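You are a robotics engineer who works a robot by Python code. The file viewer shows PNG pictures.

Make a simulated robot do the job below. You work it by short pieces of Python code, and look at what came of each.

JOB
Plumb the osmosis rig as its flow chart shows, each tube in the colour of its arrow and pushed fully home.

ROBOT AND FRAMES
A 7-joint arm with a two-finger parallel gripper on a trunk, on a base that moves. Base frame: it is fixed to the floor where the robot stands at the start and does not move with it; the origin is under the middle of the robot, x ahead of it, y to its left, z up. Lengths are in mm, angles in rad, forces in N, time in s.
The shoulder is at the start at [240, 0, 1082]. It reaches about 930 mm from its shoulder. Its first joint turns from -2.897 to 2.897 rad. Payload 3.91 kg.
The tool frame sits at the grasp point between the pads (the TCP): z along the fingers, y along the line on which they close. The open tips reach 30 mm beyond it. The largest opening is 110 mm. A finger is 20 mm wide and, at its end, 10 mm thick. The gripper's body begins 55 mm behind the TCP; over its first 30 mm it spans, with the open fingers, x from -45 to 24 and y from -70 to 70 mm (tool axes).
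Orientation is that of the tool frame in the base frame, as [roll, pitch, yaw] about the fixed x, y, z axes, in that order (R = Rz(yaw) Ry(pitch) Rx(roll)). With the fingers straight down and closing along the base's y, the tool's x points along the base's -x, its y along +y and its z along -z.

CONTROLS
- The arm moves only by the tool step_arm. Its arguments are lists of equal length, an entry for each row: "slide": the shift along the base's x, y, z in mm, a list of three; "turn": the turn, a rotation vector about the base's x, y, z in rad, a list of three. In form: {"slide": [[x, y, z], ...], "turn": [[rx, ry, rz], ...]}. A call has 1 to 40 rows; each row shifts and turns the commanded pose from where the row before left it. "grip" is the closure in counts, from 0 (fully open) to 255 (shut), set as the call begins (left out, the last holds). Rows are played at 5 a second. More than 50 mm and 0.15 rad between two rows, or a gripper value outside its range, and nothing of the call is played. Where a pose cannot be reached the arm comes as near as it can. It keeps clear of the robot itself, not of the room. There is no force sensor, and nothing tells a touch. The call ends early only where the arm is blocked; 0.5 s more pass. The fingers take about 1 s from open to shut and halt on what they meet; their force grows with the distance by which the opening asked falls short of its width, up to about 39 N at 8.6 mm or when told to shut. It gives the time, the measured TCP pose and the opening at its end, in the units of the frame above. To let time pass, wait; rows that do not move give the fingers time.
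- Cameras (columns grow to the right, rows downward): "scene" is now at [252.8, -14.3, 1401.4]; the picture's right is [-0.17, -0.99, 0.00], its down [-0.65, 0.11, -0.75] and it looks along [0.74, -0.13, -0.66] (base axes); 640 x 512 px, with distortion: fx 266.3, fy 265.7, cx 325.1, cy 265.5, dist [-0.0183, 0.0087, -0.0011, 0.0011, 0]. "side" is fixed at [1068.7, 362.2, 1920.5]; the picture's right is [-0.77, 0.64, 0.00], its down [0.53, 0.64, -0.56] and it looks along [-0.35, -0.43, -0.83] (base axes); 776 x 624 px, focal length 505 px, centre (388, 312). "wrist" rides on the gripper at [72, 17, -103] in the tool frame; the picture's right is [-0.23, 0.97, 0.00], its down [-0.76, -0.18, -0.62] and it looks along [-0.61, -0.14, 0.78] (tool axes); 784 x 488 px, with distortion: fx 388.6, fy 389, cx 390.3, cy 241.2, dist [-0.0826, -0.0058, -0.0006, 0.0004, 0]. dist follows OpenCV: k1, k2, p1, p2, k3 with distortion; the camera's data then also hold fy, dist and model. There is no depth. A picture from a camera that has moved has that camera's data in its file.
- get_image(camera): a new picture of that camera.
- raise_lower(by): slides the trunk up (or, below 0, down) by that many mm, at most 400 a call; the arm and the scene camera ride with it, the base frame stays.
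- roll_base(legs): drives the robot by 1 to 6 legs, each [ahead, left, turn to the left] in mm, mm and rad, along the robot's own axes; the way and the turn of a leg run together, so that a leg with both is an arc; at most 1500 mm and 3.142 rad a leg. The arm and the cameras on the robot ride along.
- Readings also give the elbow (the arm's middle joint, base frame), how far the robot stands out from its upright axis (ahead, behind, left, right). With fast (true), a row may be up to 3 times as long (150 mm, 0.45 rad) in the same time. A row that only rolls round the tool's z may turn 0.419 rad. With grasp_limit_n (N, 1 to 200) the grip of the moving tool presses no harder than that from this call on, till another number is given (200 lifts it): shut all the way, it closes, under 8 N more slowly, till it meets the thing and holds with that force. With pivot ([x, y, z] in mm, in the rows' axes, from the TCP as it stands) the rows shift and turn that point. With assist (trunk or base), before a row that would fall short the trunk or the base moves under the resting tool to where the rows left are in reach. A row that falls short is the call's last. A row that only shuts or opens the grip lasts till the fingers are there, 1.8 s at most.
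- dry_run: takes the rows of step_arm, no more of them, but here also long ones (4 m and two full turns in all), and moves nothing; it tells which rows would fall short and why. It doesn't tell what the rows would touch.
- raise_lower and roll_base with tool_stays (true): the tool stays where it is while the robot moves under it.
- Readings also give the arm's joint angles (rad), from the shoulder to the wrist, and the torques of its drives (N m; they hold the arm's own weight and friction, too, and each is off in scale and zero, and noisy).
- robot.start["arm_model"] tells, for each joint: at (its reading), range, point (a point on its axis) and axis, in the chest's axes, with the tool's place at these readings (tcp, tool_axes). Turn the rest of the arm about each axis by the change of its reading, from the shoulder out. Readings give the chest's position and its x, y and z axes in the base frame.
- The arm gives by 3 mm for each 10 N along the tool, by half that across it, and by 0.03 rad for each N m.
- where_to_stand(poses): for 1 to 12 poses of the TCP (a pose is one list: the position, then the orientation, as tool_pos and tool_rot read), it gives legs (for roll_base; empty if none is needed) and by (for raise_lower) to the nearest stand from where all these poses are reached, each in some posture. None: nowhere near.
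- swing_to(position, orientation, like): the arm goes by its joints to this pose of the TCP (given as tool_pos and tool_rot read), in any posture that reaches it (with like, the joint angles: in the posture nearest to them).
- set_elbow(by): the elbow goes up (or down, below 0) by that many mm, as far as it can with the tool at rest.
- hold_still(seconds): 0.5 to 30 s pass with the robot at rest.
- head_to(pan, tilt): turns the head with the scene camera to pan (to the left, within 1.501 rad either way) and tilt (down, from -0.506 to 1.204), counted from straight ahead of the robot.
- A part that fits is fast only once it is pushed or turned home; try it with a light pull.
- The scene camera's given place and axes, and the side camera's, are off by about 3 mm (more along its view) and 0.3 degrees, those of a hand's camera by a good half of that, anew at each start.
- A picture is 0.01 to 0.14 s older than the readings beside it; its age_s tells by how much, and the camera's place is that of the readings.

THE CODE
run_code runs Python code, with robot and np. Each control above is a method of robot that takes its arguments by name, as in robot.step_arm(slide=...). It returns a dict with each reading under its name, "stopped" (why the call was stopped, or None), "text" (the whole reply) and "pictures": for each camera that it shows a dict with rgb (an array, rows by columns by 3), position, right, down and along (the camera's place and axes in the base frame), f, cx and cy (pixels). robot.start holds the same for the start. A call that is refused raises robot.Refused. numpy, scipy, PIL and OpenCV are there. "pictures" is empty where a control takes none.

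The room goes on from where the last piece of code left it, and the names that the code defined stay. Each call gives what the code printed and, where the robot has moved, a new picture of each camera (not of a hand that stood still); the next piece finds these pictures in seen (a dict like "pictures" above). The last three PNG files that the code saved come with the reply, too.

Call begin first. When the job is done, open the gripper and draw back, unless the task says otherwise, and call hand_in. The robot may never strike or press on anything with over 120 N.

Request:
begin()

```text
The code runs in /workdir/runs/start0.
time: 0.0
tool_pos: [441.3, 191.1, 1272.7]
tool_rot: [-3.14, 0.0, -3.14]
gripper_width: 110.2
joint angles: [0.503, 2.143, -0.747, 1.876, -0.682, 2.011, -1.3]
joint torques: [-0.45, 12.97, 4.06, -4.41, 0.04, -0.02, 0.01]
elbow: [502.7, -115.6, 1299.5]
trunk travel left (down, up): [-597.0, 85.0]
robot x, y, heading: [0.5, 3.2, -0.003]
stands out: [578.0, 340.0, 340.0, 340.0]
chest position: [140.6, -0.6, 1083.3]
chest axes: [[1.0, 0.0, 0.0], [0.0, 1.0, 0.0], [0.0, 0.0, 1.0]]
head pan, tilt: [-0.171, 0.724]
at 0 s; pictures: scene, wrist, side
```

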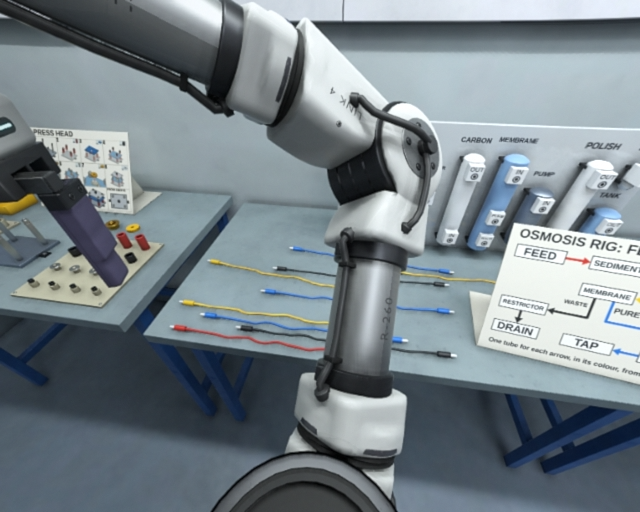

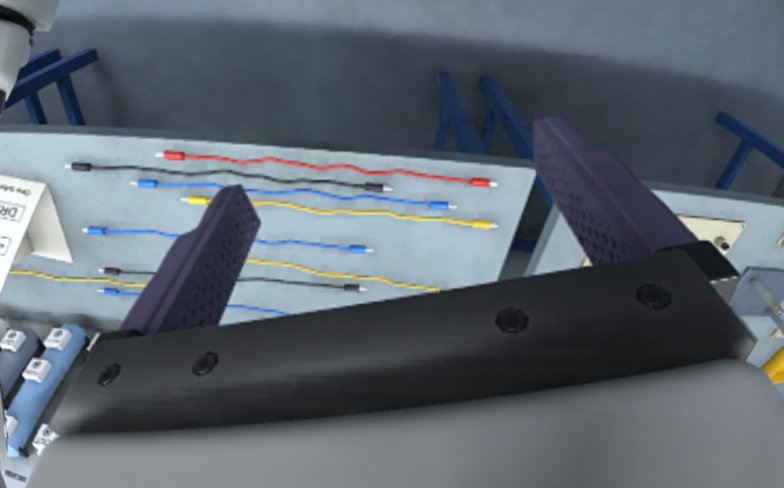

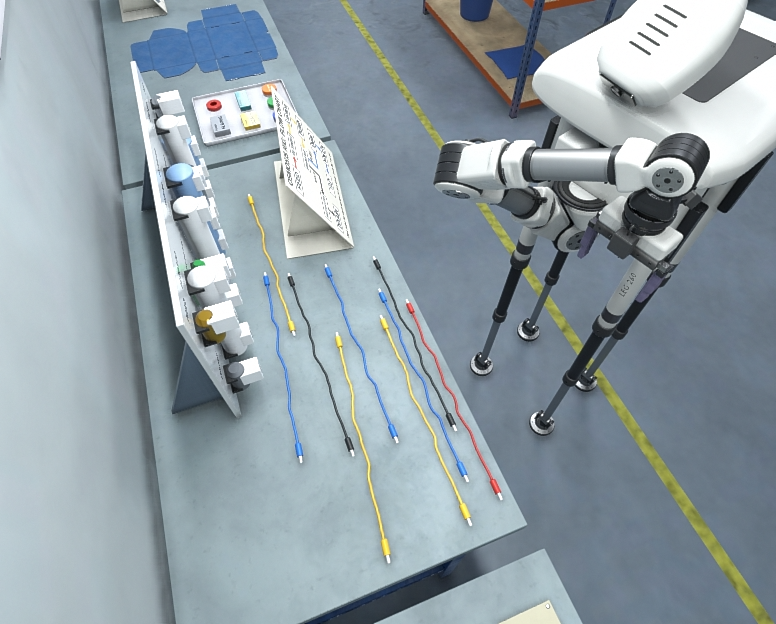

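```python
import json, pickle
from PIL import Image
s=robot.start
for k,v in s.items():
    if k not in('pictures','text'): print(k,v)
for c,p in s['pictures'].items():
    print(c,{k:(v if k!='rgb' else v.shape) for k,v in p.items()})
r=robot.head_to(pan=-0.7,tilt=0.6)
print(r['text'])
```

```text
stopped None
time 0.0
tool_pos [441.3, 191.1, 1272.7]
tool_rot [-3.14, 0.0, -3.14]
gripper_width 110.2
joint angles [0.503, 2.143, -0.747, 1.876, -0.682, 2.011, -1.3]
joint torques [-0.45, 12.97, 4.06, -4.41, 0.04, -0.02, 0.01]
elbow [502.7, -115.6, 1299.5]
trunk travel left (down, up) [-597.0, 85.0]
robot x, y, heading [0.5, 3.2, -0.003]
stands out [578.0, 340.0, 340.0, 340.0]
chest position [140.6, -0.6, 1083.3]
chest axes [[1.0, 0.0, 0.0], [0.0, 1.0, 0.0], [0.0, 0.0, 1.0]]
head pan, tilt [-0.171, 0.724]
arm_model {'at': [0.50178, 2.14326, -0.74718, 1.87605, -0.68295, 2.00992, -1.30027], 'range': [[-2.86234, 2.86234], [-1.15192, 2.16421], [-2.56563, 2.56563], [0.03491, 2.56563], [-2.86234, 2.86234], [-2.00713, 2.00713], [-3.00197, 3.00197]], 'point': [[100.0, 0.0, 100.0], [100.0, 0.0, 0.0], [179.6, -43.7, 58.5], [364.5, -117.8, 216.8], [361.2, -22.6, 290.5], [302.0, 190.9, 394.6], [302.0, 190.9, 324.6]], 'axis': [[0.0, 0.0, -1.0], [-0.481, -0.8767, 0.0], [0.737, -0.4044, 0.5417], [-0.6756, -0.466, 0.5713], [-0.242, 0.8721, 0.4253], [-0.9636, -0.2674, 0.0001], [-0.0002, 0.0001, -1.0]], 'slides': [False, False, False, False, False, False, False], 'tcp': [302.0, 190.9, 189.6], 'tool_axes': [[-1.0, -0.0002, 0.0002], [-0.0002, 1.0, 0.0001], [-0.0002, 0.0001, -1.0]]}
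scene {'position': array([ 252.8,  -14.3, 1401.4]), 'right': array([-0.1697, -0.9855,  0.    ]), 'down': array([-0.6525,  0.1124, -0.7494]), 'along': array([ 0.7385, -0.1272, -0.6621]), 'f': 266.3, 'cx': 325.1, 'cy': 265.5, 'fy': 265.7, 'dist': array([-0.0183,  0.0087, -0.0011,  0.0011,  0.    ]), 'model': 'radial', 'age_s': 0.03, 'rgb': (512, 640, 3)}
wrist {'position': array([ 370.6,  208.5, 1374.6]), 'right': array([2.273e-01, 9.738e-01, 7.000e-04]), 'down': array([ 0.7608, -0.178 ,  0.624 ]), 'along': array([ 0.6078, -0.1414, -0.7815]), 'f': 388.6, 'cx': 390.3, 'cy': 241.2, 'fy': 389.0, 'dist': array([-0.0826, -0.0058, -0.0006,  0.0004,  0.    ]), 'model': 'radial', 'age_s': 0.052, 'rgb': (488, 784, 3)}
side {'position': array([1068.7,  362.2, 1920.5]), 'right': array([-0.7718,  0.6359,  0.    ]), 'down': array([ 0.5278,  0.6405, -0.5578]), 'along': array([-0.3547, -0.4305, -0.8299]), 'f': 505.2, 'cx': 388.0, 'cy': 312.0, 'age_s': 0.046, 'rgb': (624, 776, 3)}
time: 1.4
tool_pos: [441.3, 191.1, 1272.6]
tool_rot: [-3.14, 0.0, -3.14]
gripper_width: 110.2
joint angles: [0.503, 2.143, -0.747, 1.876, -0.682, 2.011, -1.3]
joint torques: [-0.36, 12.99, 4.05, -4.54, 0.06, -0.05, -0.02]
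elbow: [502.7, -115.6, 1299.5]
trunk travel left (down, up): [-597.0, 85.0]
robot x, y, heading: [0.5, 3.2, -0.003]
stands out: [578.0, 340.0, 340.0, 340.0]
chest position: [140.6, -0.6, 1083.3]
chest axes: [[1.0, 0.0, 0.0], [0.0, 1.0, 0.0], [0.0, 0.0, 1.0]]
head pan, tilt: [-0.7, 0.6]
at 1 s; pictures: scene, wrist, side
```

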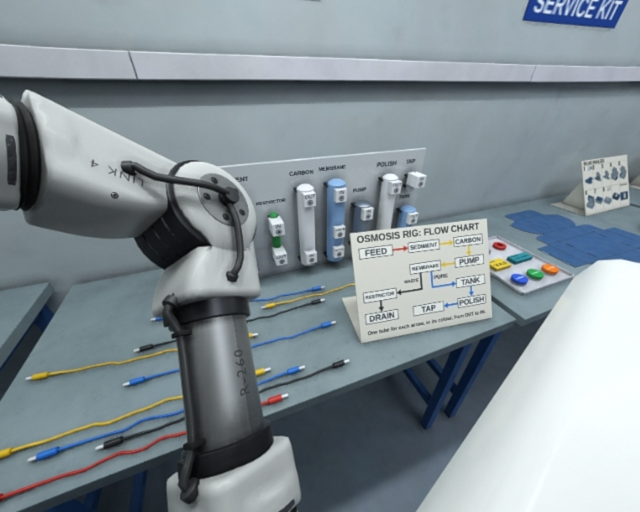

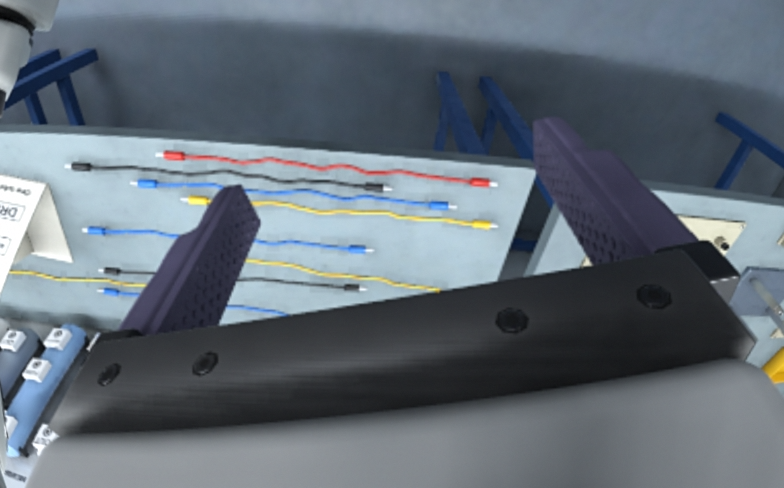

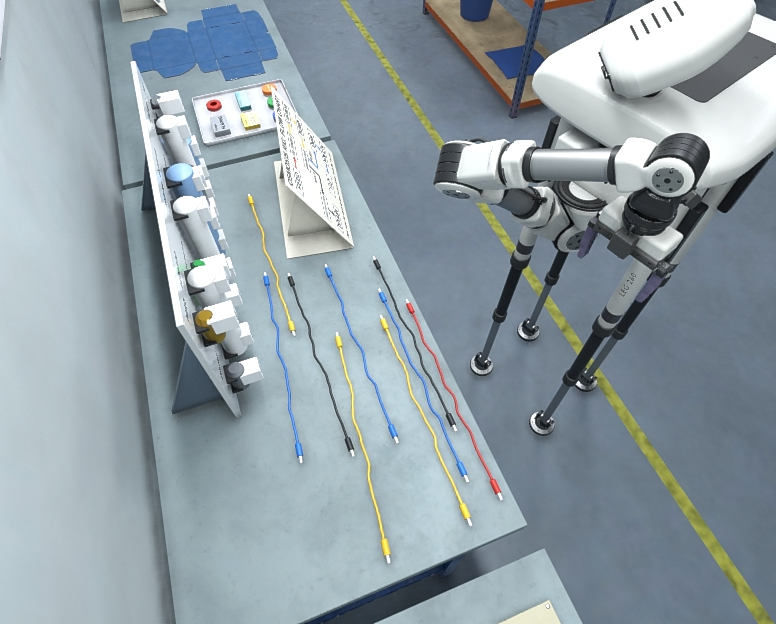

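```python
import cv2, os
from scipy.spatial.transform import Rotation as Rot
np.set_printoptions(precision=3,suppress=True,linewidth=160)
def crop(p,box,sc,name,grid=None):
    im=p['rgb'] if isinstance(p,dict) else p
    x0,y0,x1,y1=box
    c=cv2.resize(im[y0:y1,x0:x1],None,fx=sc,fy=sc,interpolation=cv2.INTER_CUBIC)
    c=np.ascontiguousarray(c)
    if grid:
        for x in range((x0//grid+1)*grid,x1,grid):
            X=int((x-x0+.5)*sc); cv2.line(c,(X,0),(X,8),(255,0,255),1); cv2.putText(c,str(x),(X-10,20),0,.35,(255,0,255),1)
        for y in range((y0//grid+1)*grid,y1,grid):
            Y=int((y-y0+.5)*sc); cv2.line(c,(0,Y),(8,Y),(255,0,255),1); cv2.putText(c,str(y),(10,Y+4),0,.35,(255,0,255),1)
    if name: Image.fromarray(c).save(name)
    return c
def KD(p):
    K=np.array([[p['f'],0,p['cx']],[0,p.get('fy',p['f']),p['cy']],[0,0,1.]])
    D=np.array(p.get('dist',np.zeros(5)),float)
    return K,D
def Rc(p):
    M=np.array([p['right'],p['down'],p['along']],float).T
    U,_,V=np.linalg.svd(M); return U@V
def ray(p,uv):
    K,D=KD(p)
    n=cv2.undistortPointsIter(np.array(uv,float).reshape(-1,1,2),K,D,None,None,(3,50,1e-9)).reshape(-1,2)
    d=np.c_[n,np.ones(len(n))]@Rc(p).T
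    d/=np.linalg.norm(d,axis=1)[:,None]
    return d[0] if np.ndim(uv)==1 else d
def proj(p,X):
    K,D=KD(p); X=np.array(X,float)
    c=(X.reshape(-1,3)-p['position'])@Rc(p)
    uv=cv2.projectPoints(c,np.zeros(3),np.zeros(3),K,D)[0].reshape(-1,2)
    return uv[0] if X.ndim==1 else uv
def onz(p,uv,z):
    d=ray(p,uv); t=(z-p['position'][2])/d[...,2]
    return p['position']+d*np.array(t)[...,None]
def tri(obs):
    A=np.zeros((3,3));b=np.zeros(3)
    for p,uv in obs:
        d=ray(p,uv);M=np.eye(3)-np.outer(d,d);A+=M;b+=M@p['position']
    X=np.linalg.solve(A,b)
    return X,[np.round(proj(p,X)-uv,1) for p,uv in obs]
P0=robot.start['pictures']; P1=dict(seen)
crop(seen['scene'],(340,210,500,350),6,'a.png')
crop(seen['scene'],(220,140,440,290),5,'b.png')
for a,b,c in [((177,328),(500,497),(497,184)),((454,356),(374,257),(66,166)),((208,261),(388,562),None),((143,334),(526,523),(533,168)),((289,248),(301,462),None)]:
    o=[(P0['scene'],a),(P0['side'],b)]+([(P0['wrist'],c)] if c else [])
    print(tri(o))
```

```text
(array([719.065, 302.053, 825.363]), [array([-2.5,  0.1]), array([-1.5,  0. ]), array([-2.3, -0.8])])
(array([ 516.828, -366.003,  838.208]), [array([1.7, 0.1]), array([ 0.7, -0.3]), array([2.9, 0.9])])
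(array([975.93 , 252.288, 832.421]), [array([ 0.6, -0.2]), array([0.9, 0.5])])
(array([710.658, 371.714, 823.278]), [array([2.4, 1. ]), array([ 0. , -1.2]), array([4.3, 1.8])])
(array([997.304, -17.011, 835.368]), [array([ 0.5, -0.3]), array([0.7, 0.6])])
at 1 s; pictures: a.png, b.png
```

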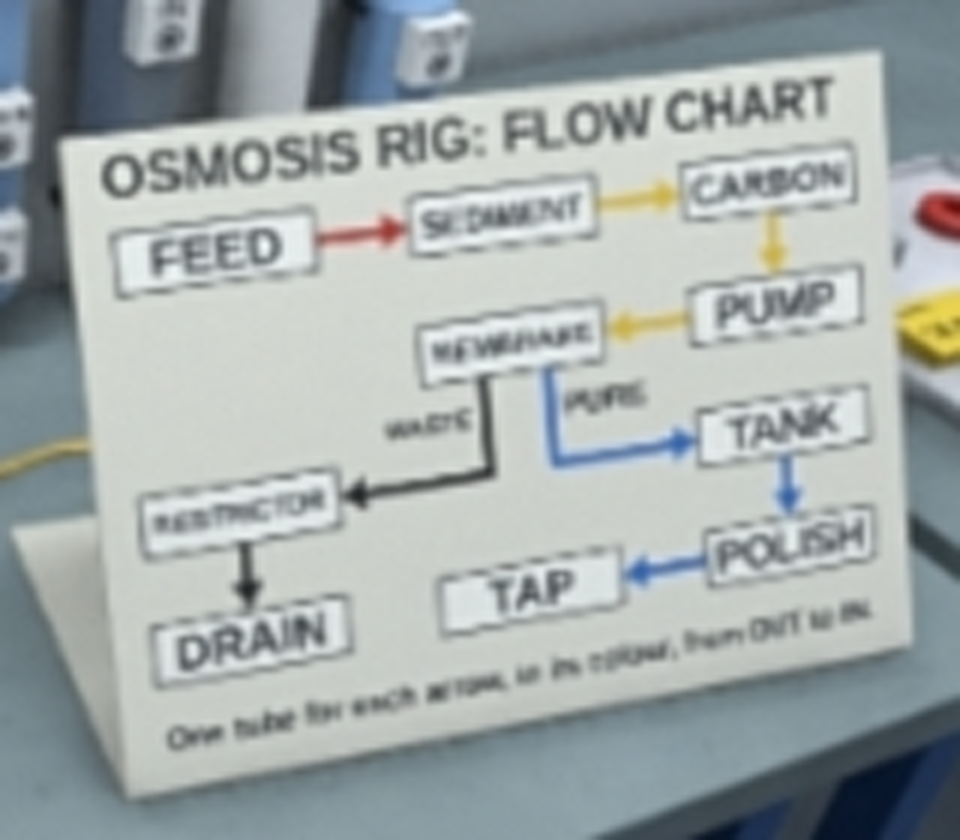

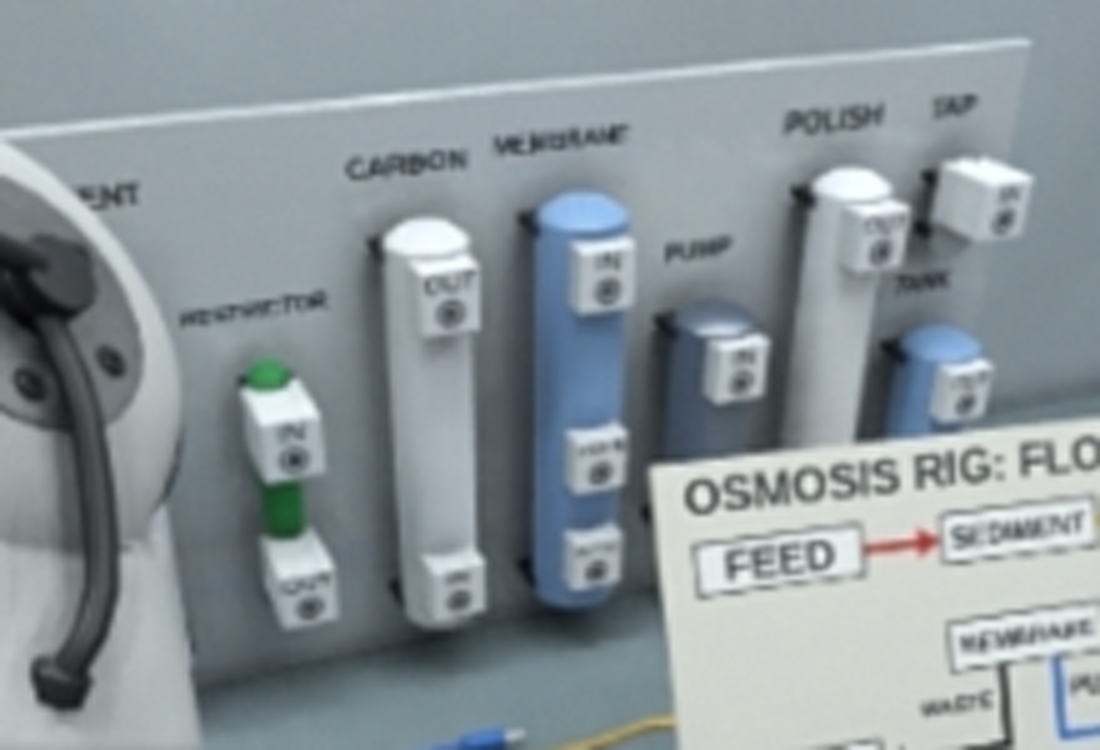

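```python
S=P0['side']
Z=828
for n,uv in dict(tabFL=(526,523),tabFR=(334,140),tabBR=(122,189),tabB=(175,623),chartFL=(353,247),chartBL=(287,256),rigFL=(239,417),rigBL=(173,413)).items():
    print(n,onz(S,uv,Z))
print('rig top right',tri([(S,(133,62)),(P1['scene'],(426,148))]))
print('chart top left',tri([(S,(283,178)),(P1['scene'],(350,233))]))
print('chart top right',tri([(S,(274,88)),(P1['scene'],(487,218))]))
print('chart FR',onz(P1['scene'],(492,318),Z),'FL',onz(P1['scene'],(361,343),Z))
crop(S,(110,40,410,440),3,'a.png',20)
crop(S,(230,170,540,580),3,'b.png',20)
```

```text
tabFL [714.007 373.204 828.   ]
tabFR [ 297.326 -860.918  828.   ]
tabBR [  947.733 -1087.808   828.   ]
tabB [1343.911   78.85   828.   ]
chartFL [ 536.776 -440.381  828.   ]
chartBL [ 700.431 -531.929  828.   ]
rigFL [1048.602 -197.905  828.   ]
rigBL [1160.657 -302.821  828.   ]
rig top right (array([ 783.191, -984.026, 1223.915]), [array([-0.1, -0.6]), array([-0.2,  0.3])])
chart top left (array([ 668.88 , -510.805, 1097.039]), [array([1.3, 3.2]), array([ 1.8, -2.5])])
chart top right (array([ 477.541, -860.542, 1093.997]), [array([-0.1, -1.3]), array([-0.9,  0.9])])
chart FR [ 349.633 -811.151  828.   ] FL [ 540.728 -440.251  828.   ]
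at 1 s; pictures: a.png, b.png
```

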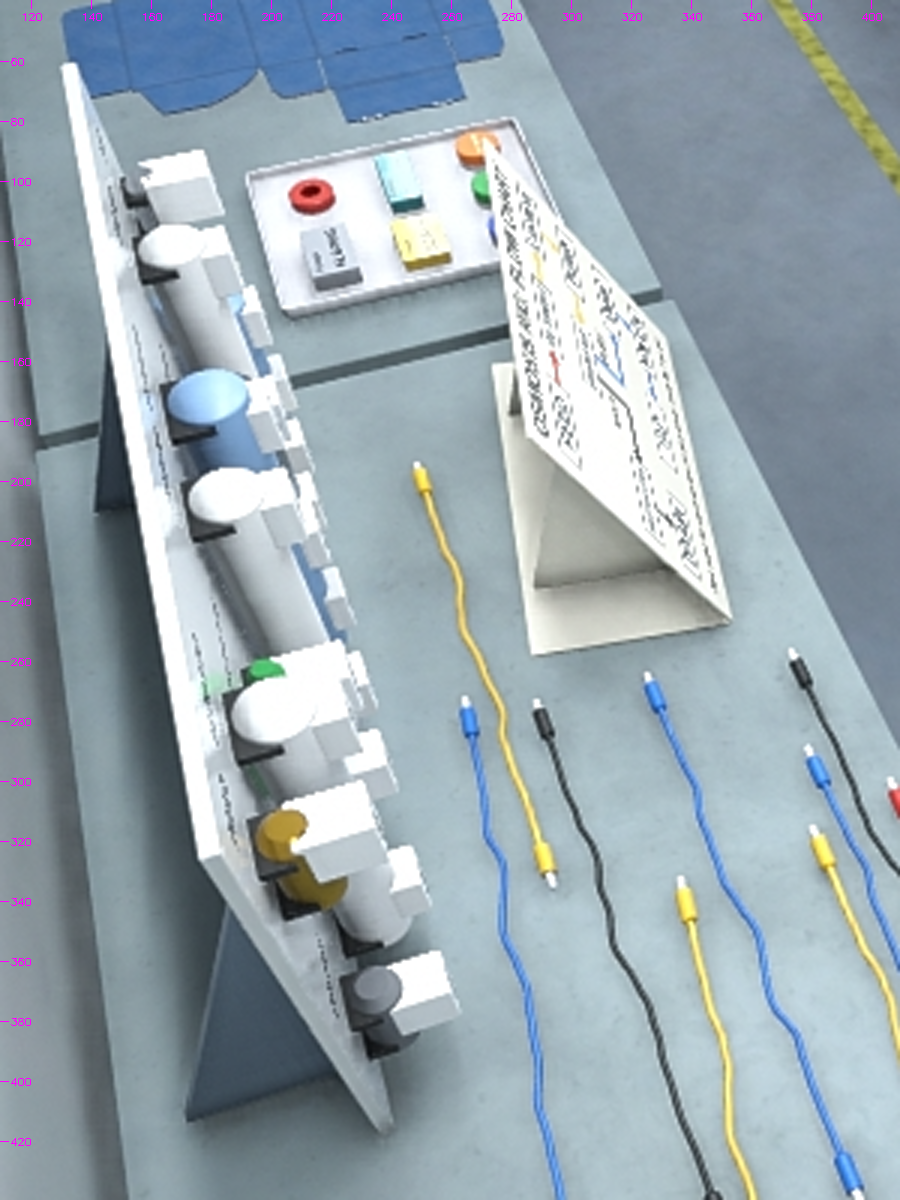

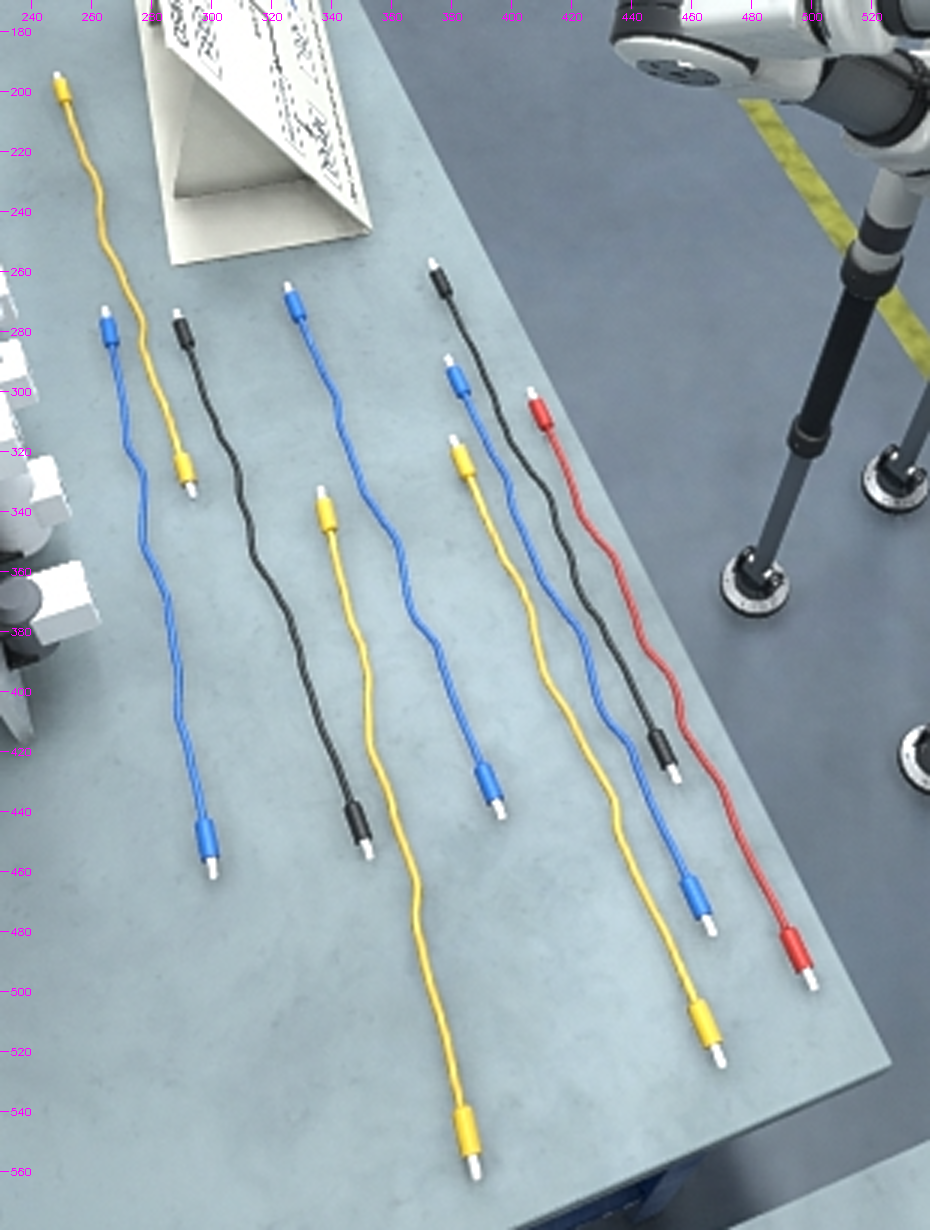

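```python
AM=robot.start['arm_model']
q0=np.array(AM['at']);PT=np.array(AM['point']);AX=np.array(AM['axis']);AX/=np.linalg.norm(AX,axis=1)[:,None];RNG=np.array(AM['range'])
def orth(M):
    U,_,V=np.linalg.svd(M);return U@V
TC0=np.array(AM['tcp']);TR0=orth(np.array(AM['tool_axes']).T)
def rv(a,t):
    K=np.array([[0,-a[2],a[1]],[a[2],0,-a[0]],[-a[1],a[0],0]]);return np.eye(3)+np.sin(t)*K+(1-np.cos(t))*K@K
def fk(q):
    R=np.eye(3);t=np.zeros(3);pts=[];axs=[]
    for i in range(7):
        pts.append(R@PT[i]+t);axs.append(R@AX[i])
        Ri=rv(AX[i],q[i]-q0[i]);t=t+R@(PT[i]-Ri@PT[i]);R=R@Ri
    return R@TC0+t,R@TR0,np.array(pts),np.array(axs)
p,R,pts,axs=fk(np.zeros(7));print(p,R,pts,axs,sep='\n')
r=robot.roll_base(legs=[[0,0,-0.326]])
print(r['text'])
r=robot.head_to(pan=-0.15,tilt=0.5)
```

```text
[ 100.14    -0.069 -924.952]
[[-1. -0.  0.]
 [-0.  1. -0.]
 [-0. -0. -1.]]
[[ 100.       0.     100.   ]
 [ 100.       0.       0.   ]
 [  99.983   -0.024 -108.019]
 [ 135.309   -0.078 -359.991]
 [ 100.069   -0.057 -475.159]
 [ 100.09    -0.04  -719.952]
 [ 100.105   -0.038 -789.952]]
[[ 0.  0. -1.]
 [-0. -1.  0.]
 [-0. -0. -1.]
 [ 0. -1.  0.]
 [ 0. -0. -1.]
 [ 0. -1.  0.]
 [ 0. -0. -1.]]
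time: 2.9
tool_pos: [480.2, 38.6, 1270.4]
tool_rot: [-3.141, -0.001, 2.813]
gripper_width: 110.2
joint angles: [0.503, 2.143, -0.747, 1.876, -0.682, 2.009, -1.3]
joint torques: [-0.61, 13.4, 3.89, -4.65, 0.05, 0.09, 0.01]
elbow: [441.2, -275.7, 1300.4]
trunk travel left (down, up): [-597.0, 85.0]
robot x, y, heading: [2.7, 4.2, -0.327]
stands out: [579.0, 340.0, 340.0, 340.0]
chest position: [131.6, -44.7, 1083.0]
chest axes: [[0.9468, -0.3218, 0.0], [0.3218, 0.9468, -0.0002], [0.0001, 0.0002, 1.0]]
head pan, tilt: [-0.7, 0.6]
at 4 s; pictures: scene, wrist, side
```

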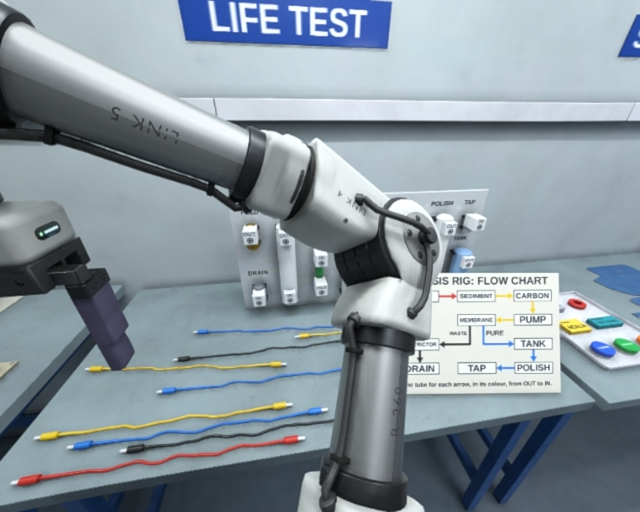

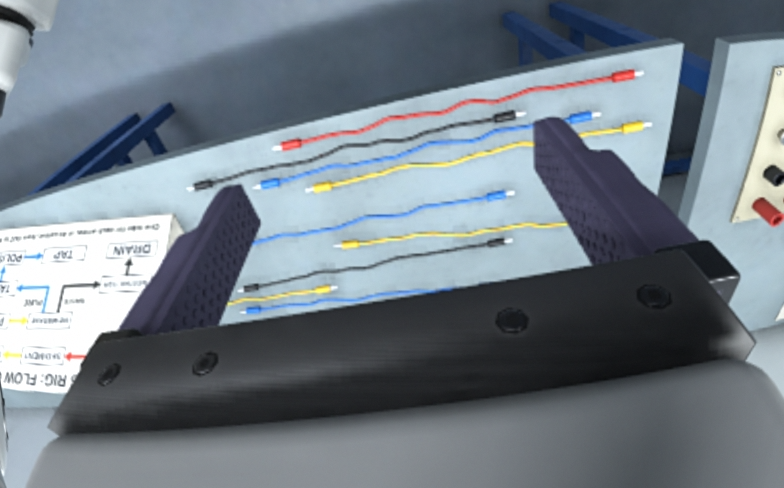

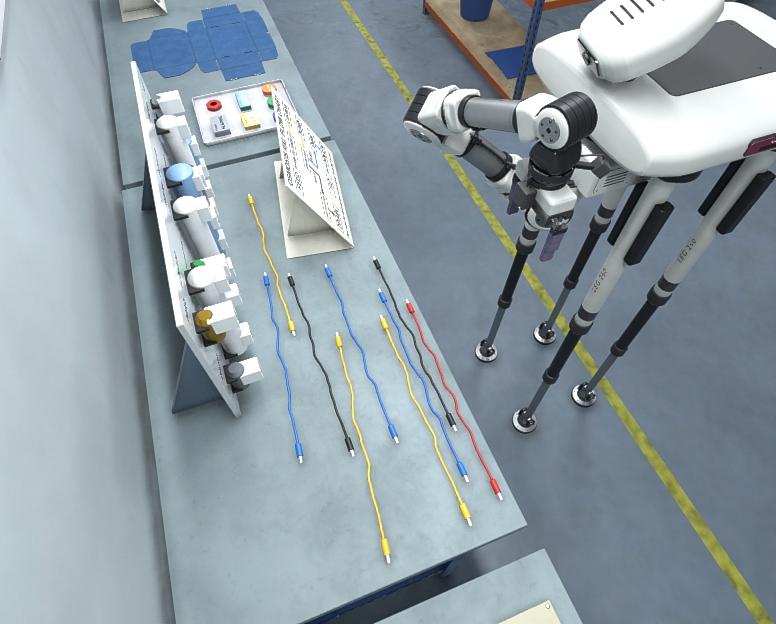

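```python
ANG=-0.326
RT=rv([0,0,1.],ANG)   # table frame -> base
def toT(X): return np.array(X,float)@RT
def toB(X): return np.array(X,float)@RT.T
def picT(p):
    q=dict(p)
    for k in('position','right','down','along'): q[k]=toT(p[k])
    return q
last=r
def upd(r):
    global last
    last=r
    if r.get('stopped'): print('STOPPED:',r['stopped'])
    return r
def pose(r=None):
    r=r or last
    return toT(r['tool_pos']), RT.T@Rot.from_euler('xyz',r['tool_rot']).as_matrix()
def Rx(a): return rv([1.,0,0],np.radians(a))
def Ry(a): return rv([0,1.,0],np.radians(a))
def Rz(a): return rv([0,0,1.],np.radians(a))
RD=np.diag([-1.,1,-1])
def ori(tilt,yaw=0,roll=0,flip=False):
    R=Rz(yaw)@Rx(roll)@Ry(-tilt)@RD
    return R@Rz(180) if flip else R
def rows(p0,R0,p1,R1,v=40,w=0.12):
    d=p1-p0; a=Rot.from_matrix(R1@R0.T).as_rotvec()
    n=max(1,int(np.ceil(max(np.linalg.norm(d)/v,np.linalg.norm(a)/w))))
    return [toB(d/n).tolist()]*n,[toB(a/n).tolist()]*n
def plan(wps,v=40,w=0.12):
    p,R=pose();S=[];T=[]
    for wp in wps:
        p1=p if wp[0] is None else np.array(wp[0],float);R1=R if wp[1] is None else wp[1]
        s,t=rows(p,R,p1,R1,wp[2] if len(wp)>2 else v,w);S+=s;T+=t;p,R=p1,R1
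    return S,T
def path(wps,v=40,w=0.12,**kw):
    S,T=plan(wps,v,w)
    for i in range(0,len(S),40):
        r=upd(robot.step_arm(slide=S[i:i+40],turn=T[i:i+40],**kw))
        if r.get('stopped'): print(r['text']);break
    return r
def go(p=None,R=None,v=40,w=0.12,**kw): return path([(p,R)],v,w,**kw)
def dry(wps):
    S,T=plan(wps,400,0.5); return robot.dry_run(slide=S,turn=T)['text']
def st():
    p,R=pose();print('t',last['time'],'tcp',p.round(1),'z',R[:,2],'y',R[:,1],'w',last['gripper_width'],'\n q',last['joint angles'],'elbow',toT(last['elbow']).round(),'chest',toT(last['chest position']).round())
def snap(c='wrist'):
    r=upd(robot.get_image(camera=c));p=picT(r['pictures'][c]);p['tcp'],p['R']=pose(r);return p
st()
print(dry([((720,100,1230),ori(45))]))
```

```text
t 4.3 tcp [ 442.6  189.8 1270.5] z [-0.001 -0.001 -1.   ] y [ 0.003  1.    -0.001] w 110.2 
 q [0.503, 2.143, -0.747, 1.876, -0.682, 2.011, -1.3] elbow [ 506. -120. 1300.] chest [ 139.   -0. 1083.]
every row is in reach
at 4 s; pictures: scene, wrist, side
```

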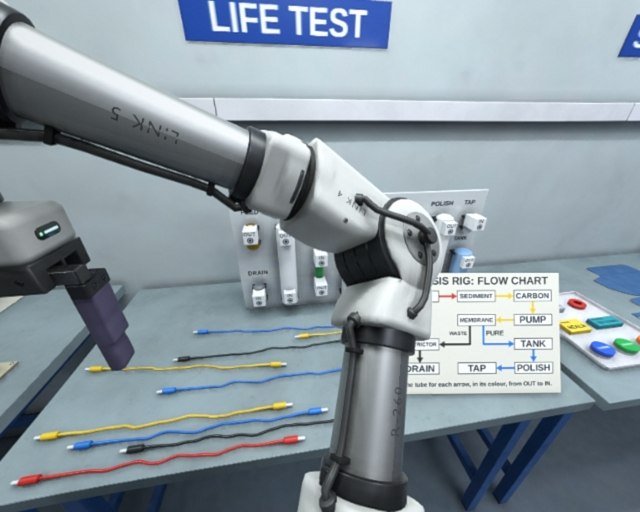

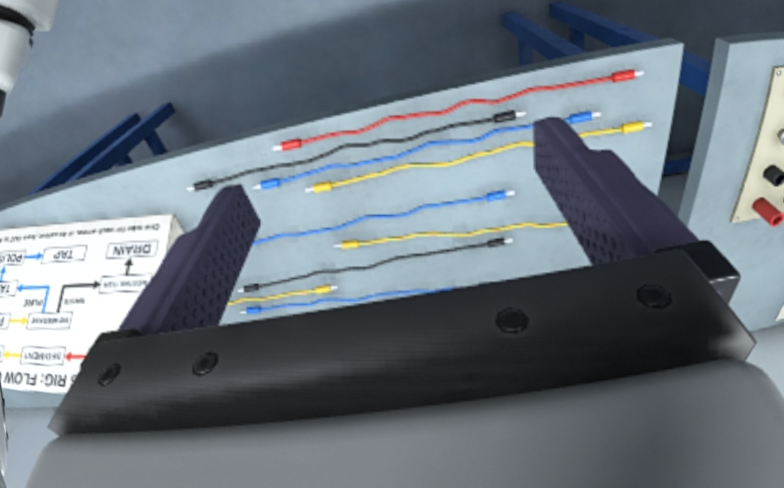

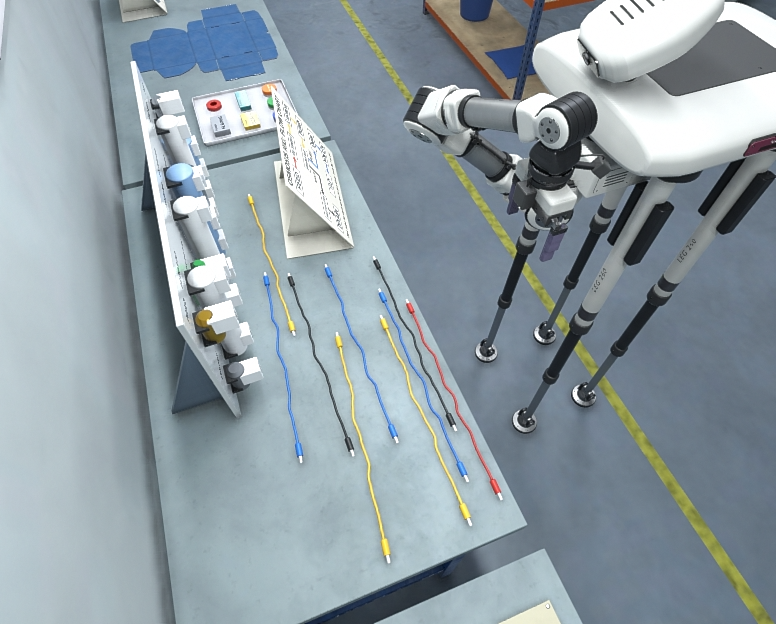

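```python
robot.raise_lower(by=70); upd(robot.hold_still(seconds=0.5))
go((760,60,1200),ori(45));st()
V=[snap()]
```

```text
t 8.8 tcp [ 757.6   60.4 1199.9] z [ 0.709 -0.    -0.705] y [-0.002  1.    -0.002] w 110.2 
 q [0.915, 1.772, -1.138, 2.086, -1.915, 1.553, -1.972] elbow [ 481. -257. 1235.] chest [ 139.   -0. 1150.]
Traceback (most recent call last):
  File "code6", line 4, in <module>
    V=[snap()]
       ~~~~^^
  File "code5", line 48, in snap
    r=upd(robot.get_image(camera=c));p=picT(r['pictures'][c]);p['tcp'],p['R']=pose(r);return p
                                                                              ~~~~^^^
  File "code5", line 18, in pose
    return toT(r['tool_pos']), RT.T@Rot.from_euler('xyz',r['tool_rot']).as_matrix()
               ~^^^^^^^^^^^^
KeyError: 'tool_pos'
at 9 s; pictures: scene, wrist, side
```

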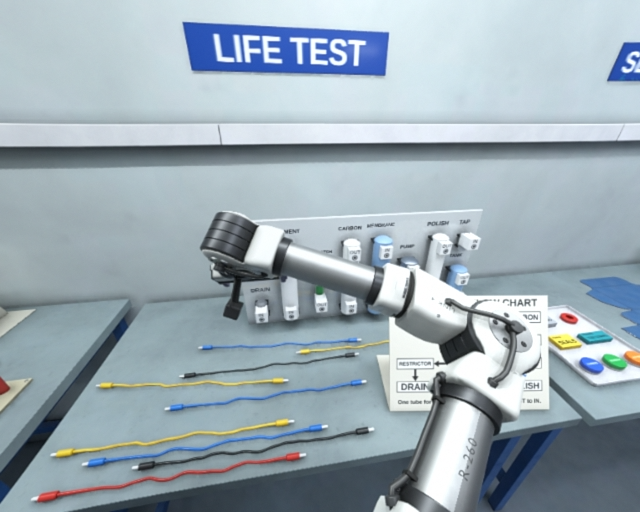

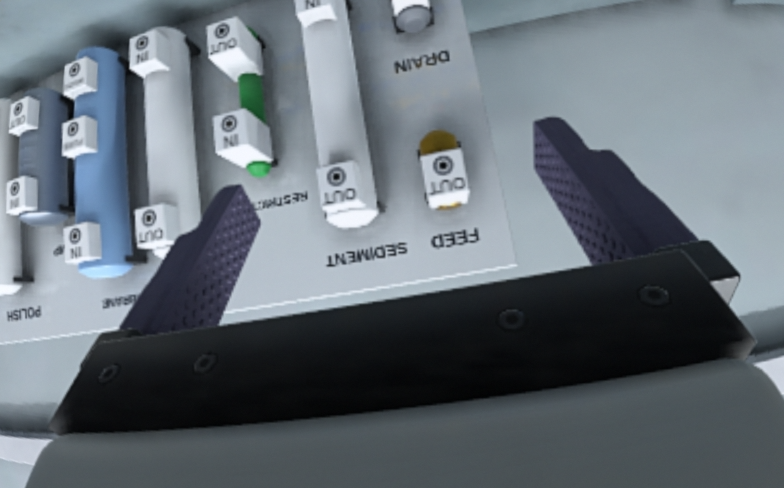

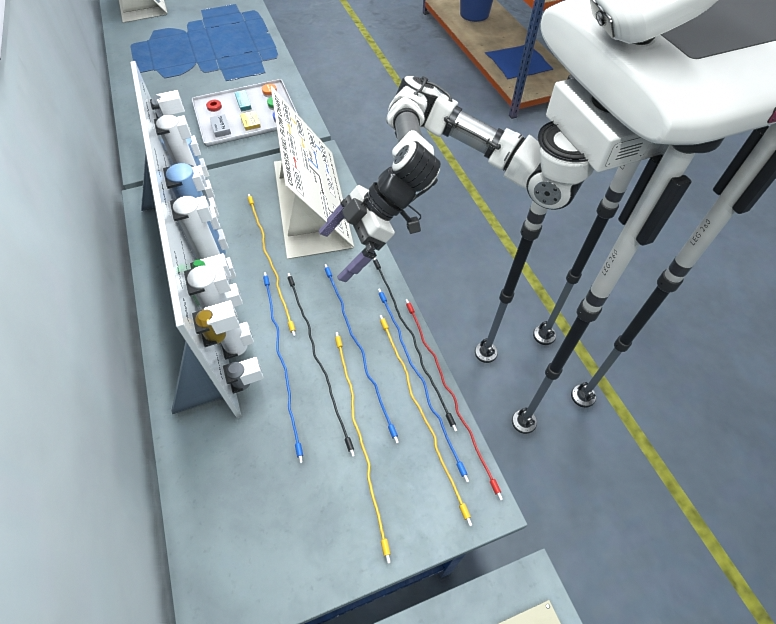

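```python
print(last.keys()); print(last['text'])
last=robot.hold_still(seconds=0.5)
def snap(c='wrist'):
    r=robot.get_image(camera=c);p=picT(r['pictures'][c]);p['tcp'],p['R']=pose();return p
V=[snap()]
for p,R in [((830,60,1060),ori(48)),((830,-90,1060),ori(48))]:
    go(p,R);upd(robot.hold_still(seconds=0.5));st();V.append(snap())
for i in (1,2): Image.fromarray(V[i]['rgb'][::-1,::-1]).save(f'v{i}.png')
for p in V:
    print(p['R'].T@(p['position']-p['tcp']), (p['R'].T@Rc(p)).T.ravel())
```

```text
dict_keys(['stopped', 'text', 'taken', 'pictures'])
taken
t 11.1 tcp [ 831.7   59.3 1060.1] z [ 0.742 -0.001 -0.67 ] y [0.001 1.    0.   ] w 110.2 
 q [0.864, 1.604, -1.445, 2.005, -2.258, 1.332, -1.937] elbow [ 500. -251. 1162.] chest [ 139.   -1. 1141.]
t 12.8 tcp [ 830.7  -88.7 1059.3] z [ 0.742 -0.001 -0.67 ] y [0.001 1.    0.   ] w 110.2 
 q [1.19, 1.587, -1.436, 1.997, -2.14, 1.124, -2.218] elbow [ 404. -324. 1153.] chest [ 139.   -1. 1141.]
[  73.675   17.114 -103.455] [-0.227  0.974  0.003 -0.763 -0.176 -0.622 -0.606 -0.144  0.783]
[  73.018   18.839 -103.32 ] [-0.227  0.974 -0.001 -0.76  -0.178 -0.626 -0.609 -0.141  0.78 ]
[  73.02    19.277 -104.515] [-0.227  0.974 -0.    -0.76  -0.178 -0.625 -0.608 -0.142  0.781]
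at 13 s; pictures: scene, wrist, side, v1.png, v2.png
```

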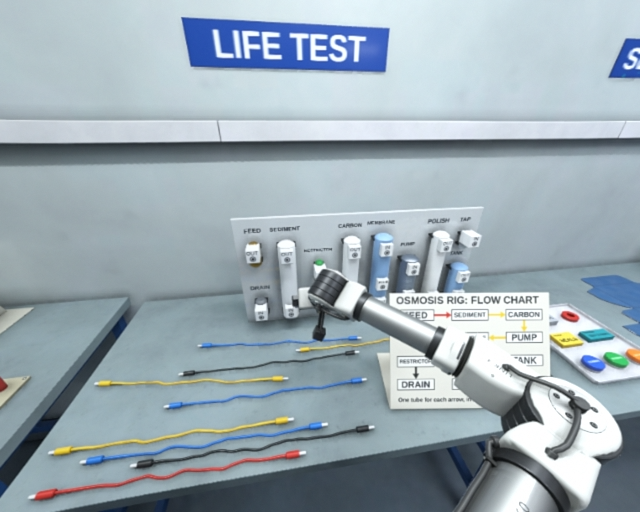

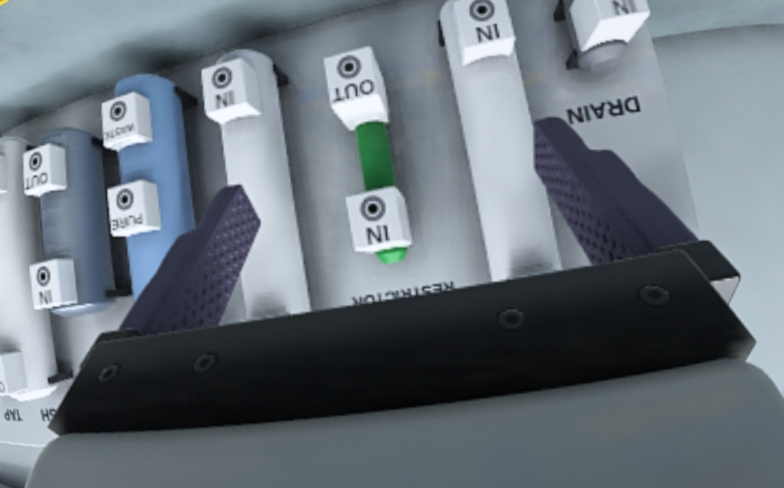

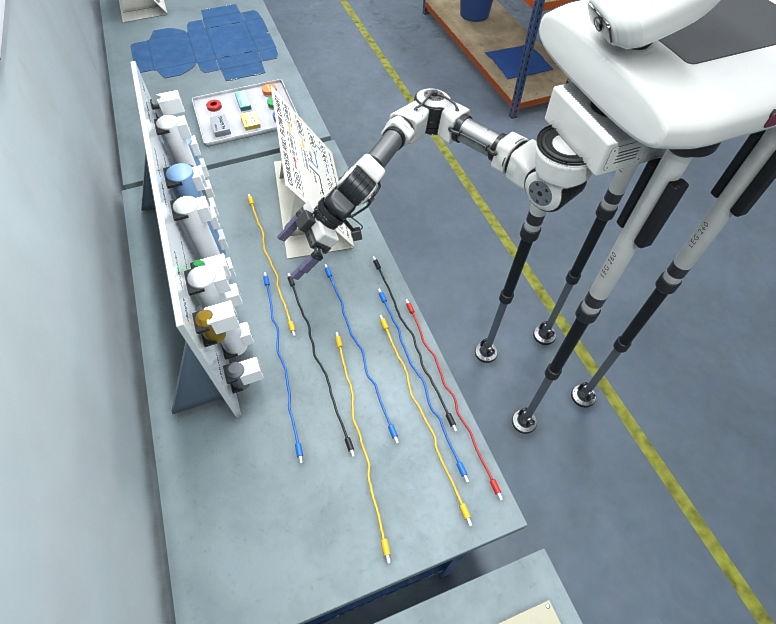

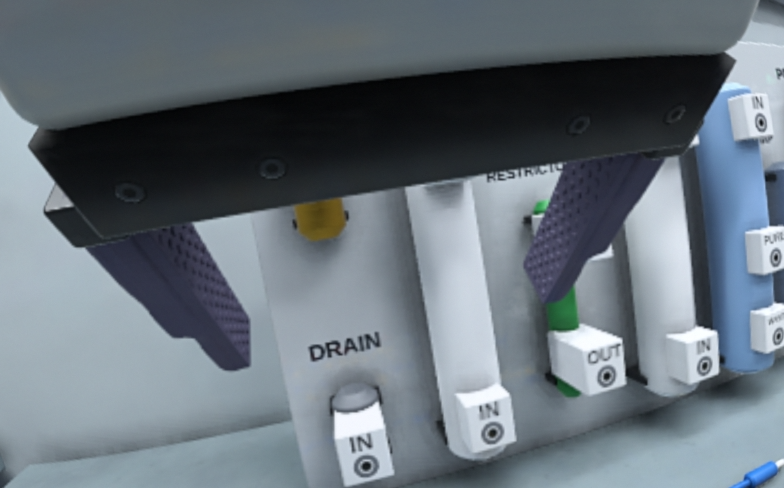

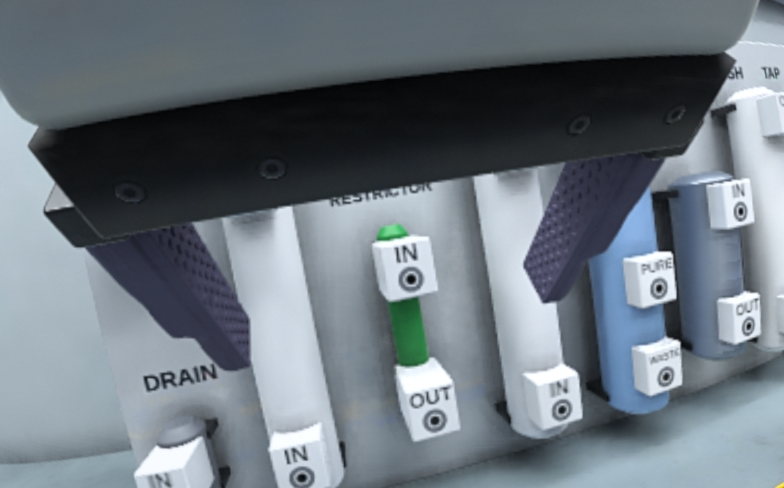

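```python
def fl(x,y): return (783-x,487-y)
obs=dict(
 sedI=[(V[1],fl(492,432)),(V[2],fl(301,477))],
 resO=[(V[0],(219,30)),(V[1],fl(606,375)),(V[2],fl(434,420))],
 resI=[(V[0],(229,123)),(V[2],fl(410,279))],
 carI=[(V[0],(141,42)),(V[1],fl(704,365)),(V[2],fl(561,409))],
 memW=[(V[0],(73,67)),(V[2],fl(665,376))],
 memP=[(V[0],(72,125)),(V[2],fl(658,288))],
 memI=[(V[0],(75,232)),(V[1],fl(761,122))],
 pumI=[(V[0],(15,187)),(V[2],fl(740,211))],
 pumO=[(V[0],(18,107)),(V[2],fl(748,326))])
for k,o in obs.items(): print(k,*tri(o))
for i in range(4):
    r=upd(robot.step_arm(slide=[[0,0,10.]],turn=[[0,0,0]]))
    p=picT(r['pictures']['wrist']);tp,R=pose();print(tp,p['position'],R.T@(p['position']-tp),r['pictures'].keys(),r['time'])
print(r['text'])
```

```text
sedI [978.214 -12.904 899.66 ] [array([0.1, 0.5]), array([-0.1, -0.5])]
resO [ 973.968 -117.148  921.187] [array([2.6, 0.8]), array([-2.9,  0.3]), array([-0.6, -1.2])]
resI [ 973.312 -116.412 1029.988] [array([-0.1,  0.1]), array([ 0.1, -0.2])]
carI [ 975.653 -221.22   900.401] [array([1.5, 1.1]), array([-1.6,  0.2]), array([-0.4, -1.5])]
memW [ 955.374 -305.211  914.534] [array([-0.2,  0.1]), array([ 0.3, -0.2])]
memP [ 958.942 -308.213  986.122] [array([-0.3,  0.2]), array([ 0.5, -0.3])]
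memI [ 970.391 -317.505 1106.934] [array([0.9, 0.3]), array([-1.1, -0.2])]
pumI [ 970.555 -421.708 1030.609] [array([-0.,  0.]), array([ 0., -0.])]
pumO [ 964.832 -414.585  927.031] [array([ 0., -0.]), array([-0.,  0.])]
Traceback (most recent call last):
  File "code8", line 16, in <module>
    p=picT(r['pictures']['wrist']);tp,R=pose();print(tp,p['position'],R.T@(p['position']-tp),r['pictures'].keys(),r['time'])
           ~~~~~~~~~~~~~^^^^^^^^^
KeyError: 'wrist'
at 13 s; pictures: scene, wrist, side
```

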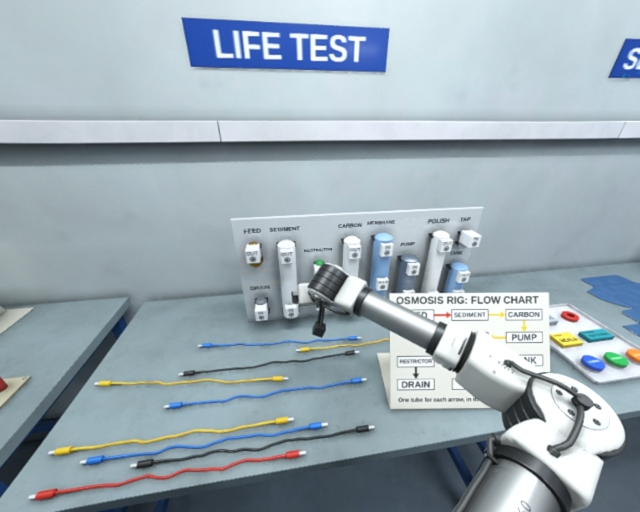

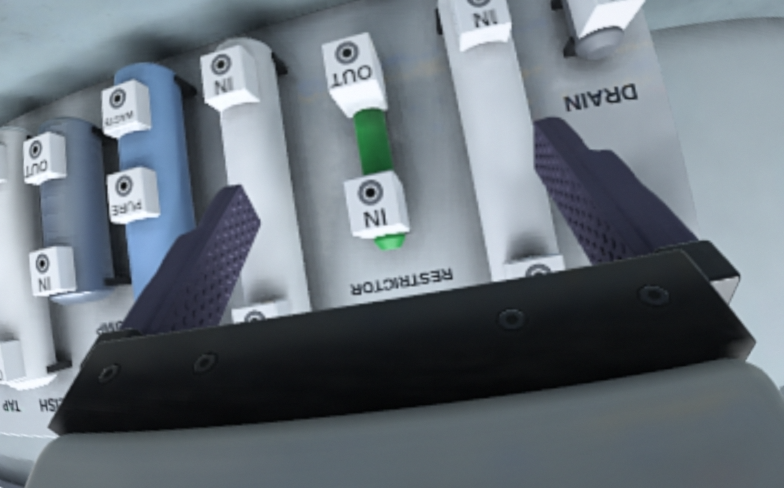

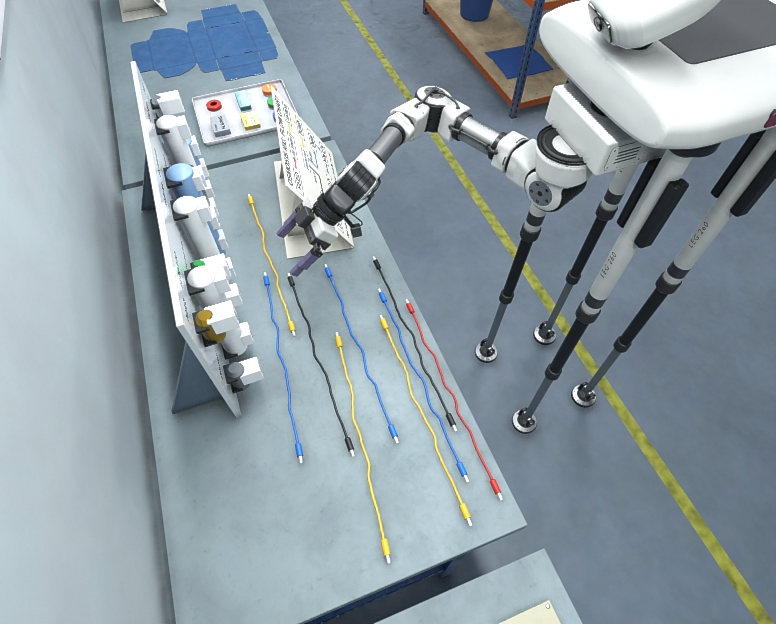

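```python
print(last['text'])
for i in range(6):
    r=upd(robot.step_arm(slide=[[0,0,20.]],turn=[[0,0,0]]))
    p=snap();V.append(p);tp,R=pose();print(tp,p['position'],R.T@(p['position']-tp),np.degrees(Rot.from_matrix(Rc(p)@Rc(V[2]).T).as_rotvec()),np.degrees(Rot.from_matrix(R@ori(48).T).as_rotvec()),r['time'],p['age_s'])
    if i%2:
        upd(robot.hold_still(seconds=1));p=snap();tp,R=pose();print('  rest',tp,p['position'],last['time'])
```

```text
time: 13.3
tool_pos: [757.4, -349.4, 1071.0]
tool_rot: [3.141, 0.836, 2.814]
gripper_width: 110.2
joint angles: [1.189, 1.604, -1.417, 1.99, -2.112, 1.133, -2.227]
joint torques: [-0.88, 20.24, 7.46, -0.48, -0.46, -0.65, -0.04]
elbow: [283.2, -435.3, 1160.0]
joints allow a turn about the tool's z of: [6.109, -1.047]
trunk travel left (down, up): [-665.0, 17.0]
robot x, y, heading: [2.7, 4.2, -0.327]
stands out: [859.0, 340.0, 340.0, 388.0]
chest position: [131.7, -45.2, 1141.1]
chest axes: [[0.9467, -0.3223, 0.0001], [0.3223, 0.9467, 0.0], [-0.0001, 0.0, 1.0]]
head pan, tilt: [-0.15, 0.497]
[ 829.88   -88.275 1091.6  ] [ 704.577  -70.466 1106.8  ] [  72.53    17.796 -103.304] [-0.141 -0.034  0.005] [ 0.023 -0.014 -0.009] 13.9 0.027
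[ 829.882  -88.908 1112.   ] [ 703.648  -67.719 1127.2  ] [  73.301   20.673 -103.994] [0.07  0.017 0.033] [-0.023  0.043 -0.231] 14.6 0.041
  rest [ 829.661  -88.877 1112.2  ] [ 703.426  -67.688 1127.4  ] 15.6
[ 829.626  -88.15  1131.1  ] [ 704.511  -69.961 1146.2  ] [  72.479   17.951 -103.137] [-0.061  0.022 -0.003] [-0.061 -0.014 -0.102] 16.1 0.05
[ 829.881  -88.591 1150.7  ] [ 703.627  -70.154 1165.7  ] [  73.34    18.379 -103.868] [0.042 0.077 0.047] [ 0.099 -0.014 -0.038] 16.7 0.047
  rest [ 829.914  -89.002 1150.4  ] [ 703.66   -70.565 1165.4  ] 17.7
[ 829.126  -89.48  1170.5  ] [ 704.897  -71.414 1185.7  ] [  72.041   17.805 -102.388] [-0.044  0.095  0.021] [ 0.023  0.101 -0.123] 18.4 0.022
[ 829.734  -91.28  1190.9  ] [ 704.522  -72.49  1205.8  ] [  72.577   19.005 -103.075] [-0.026  0.064  0.046] [ 0.061 -0.071  0.091] 19.0 0.053
  rest [ 829.293  -91.535 1190.8  ] [ 704.048  -72.651 1205.6  ] 20.0
at 20 s; pictures: scene, wrist, side
```

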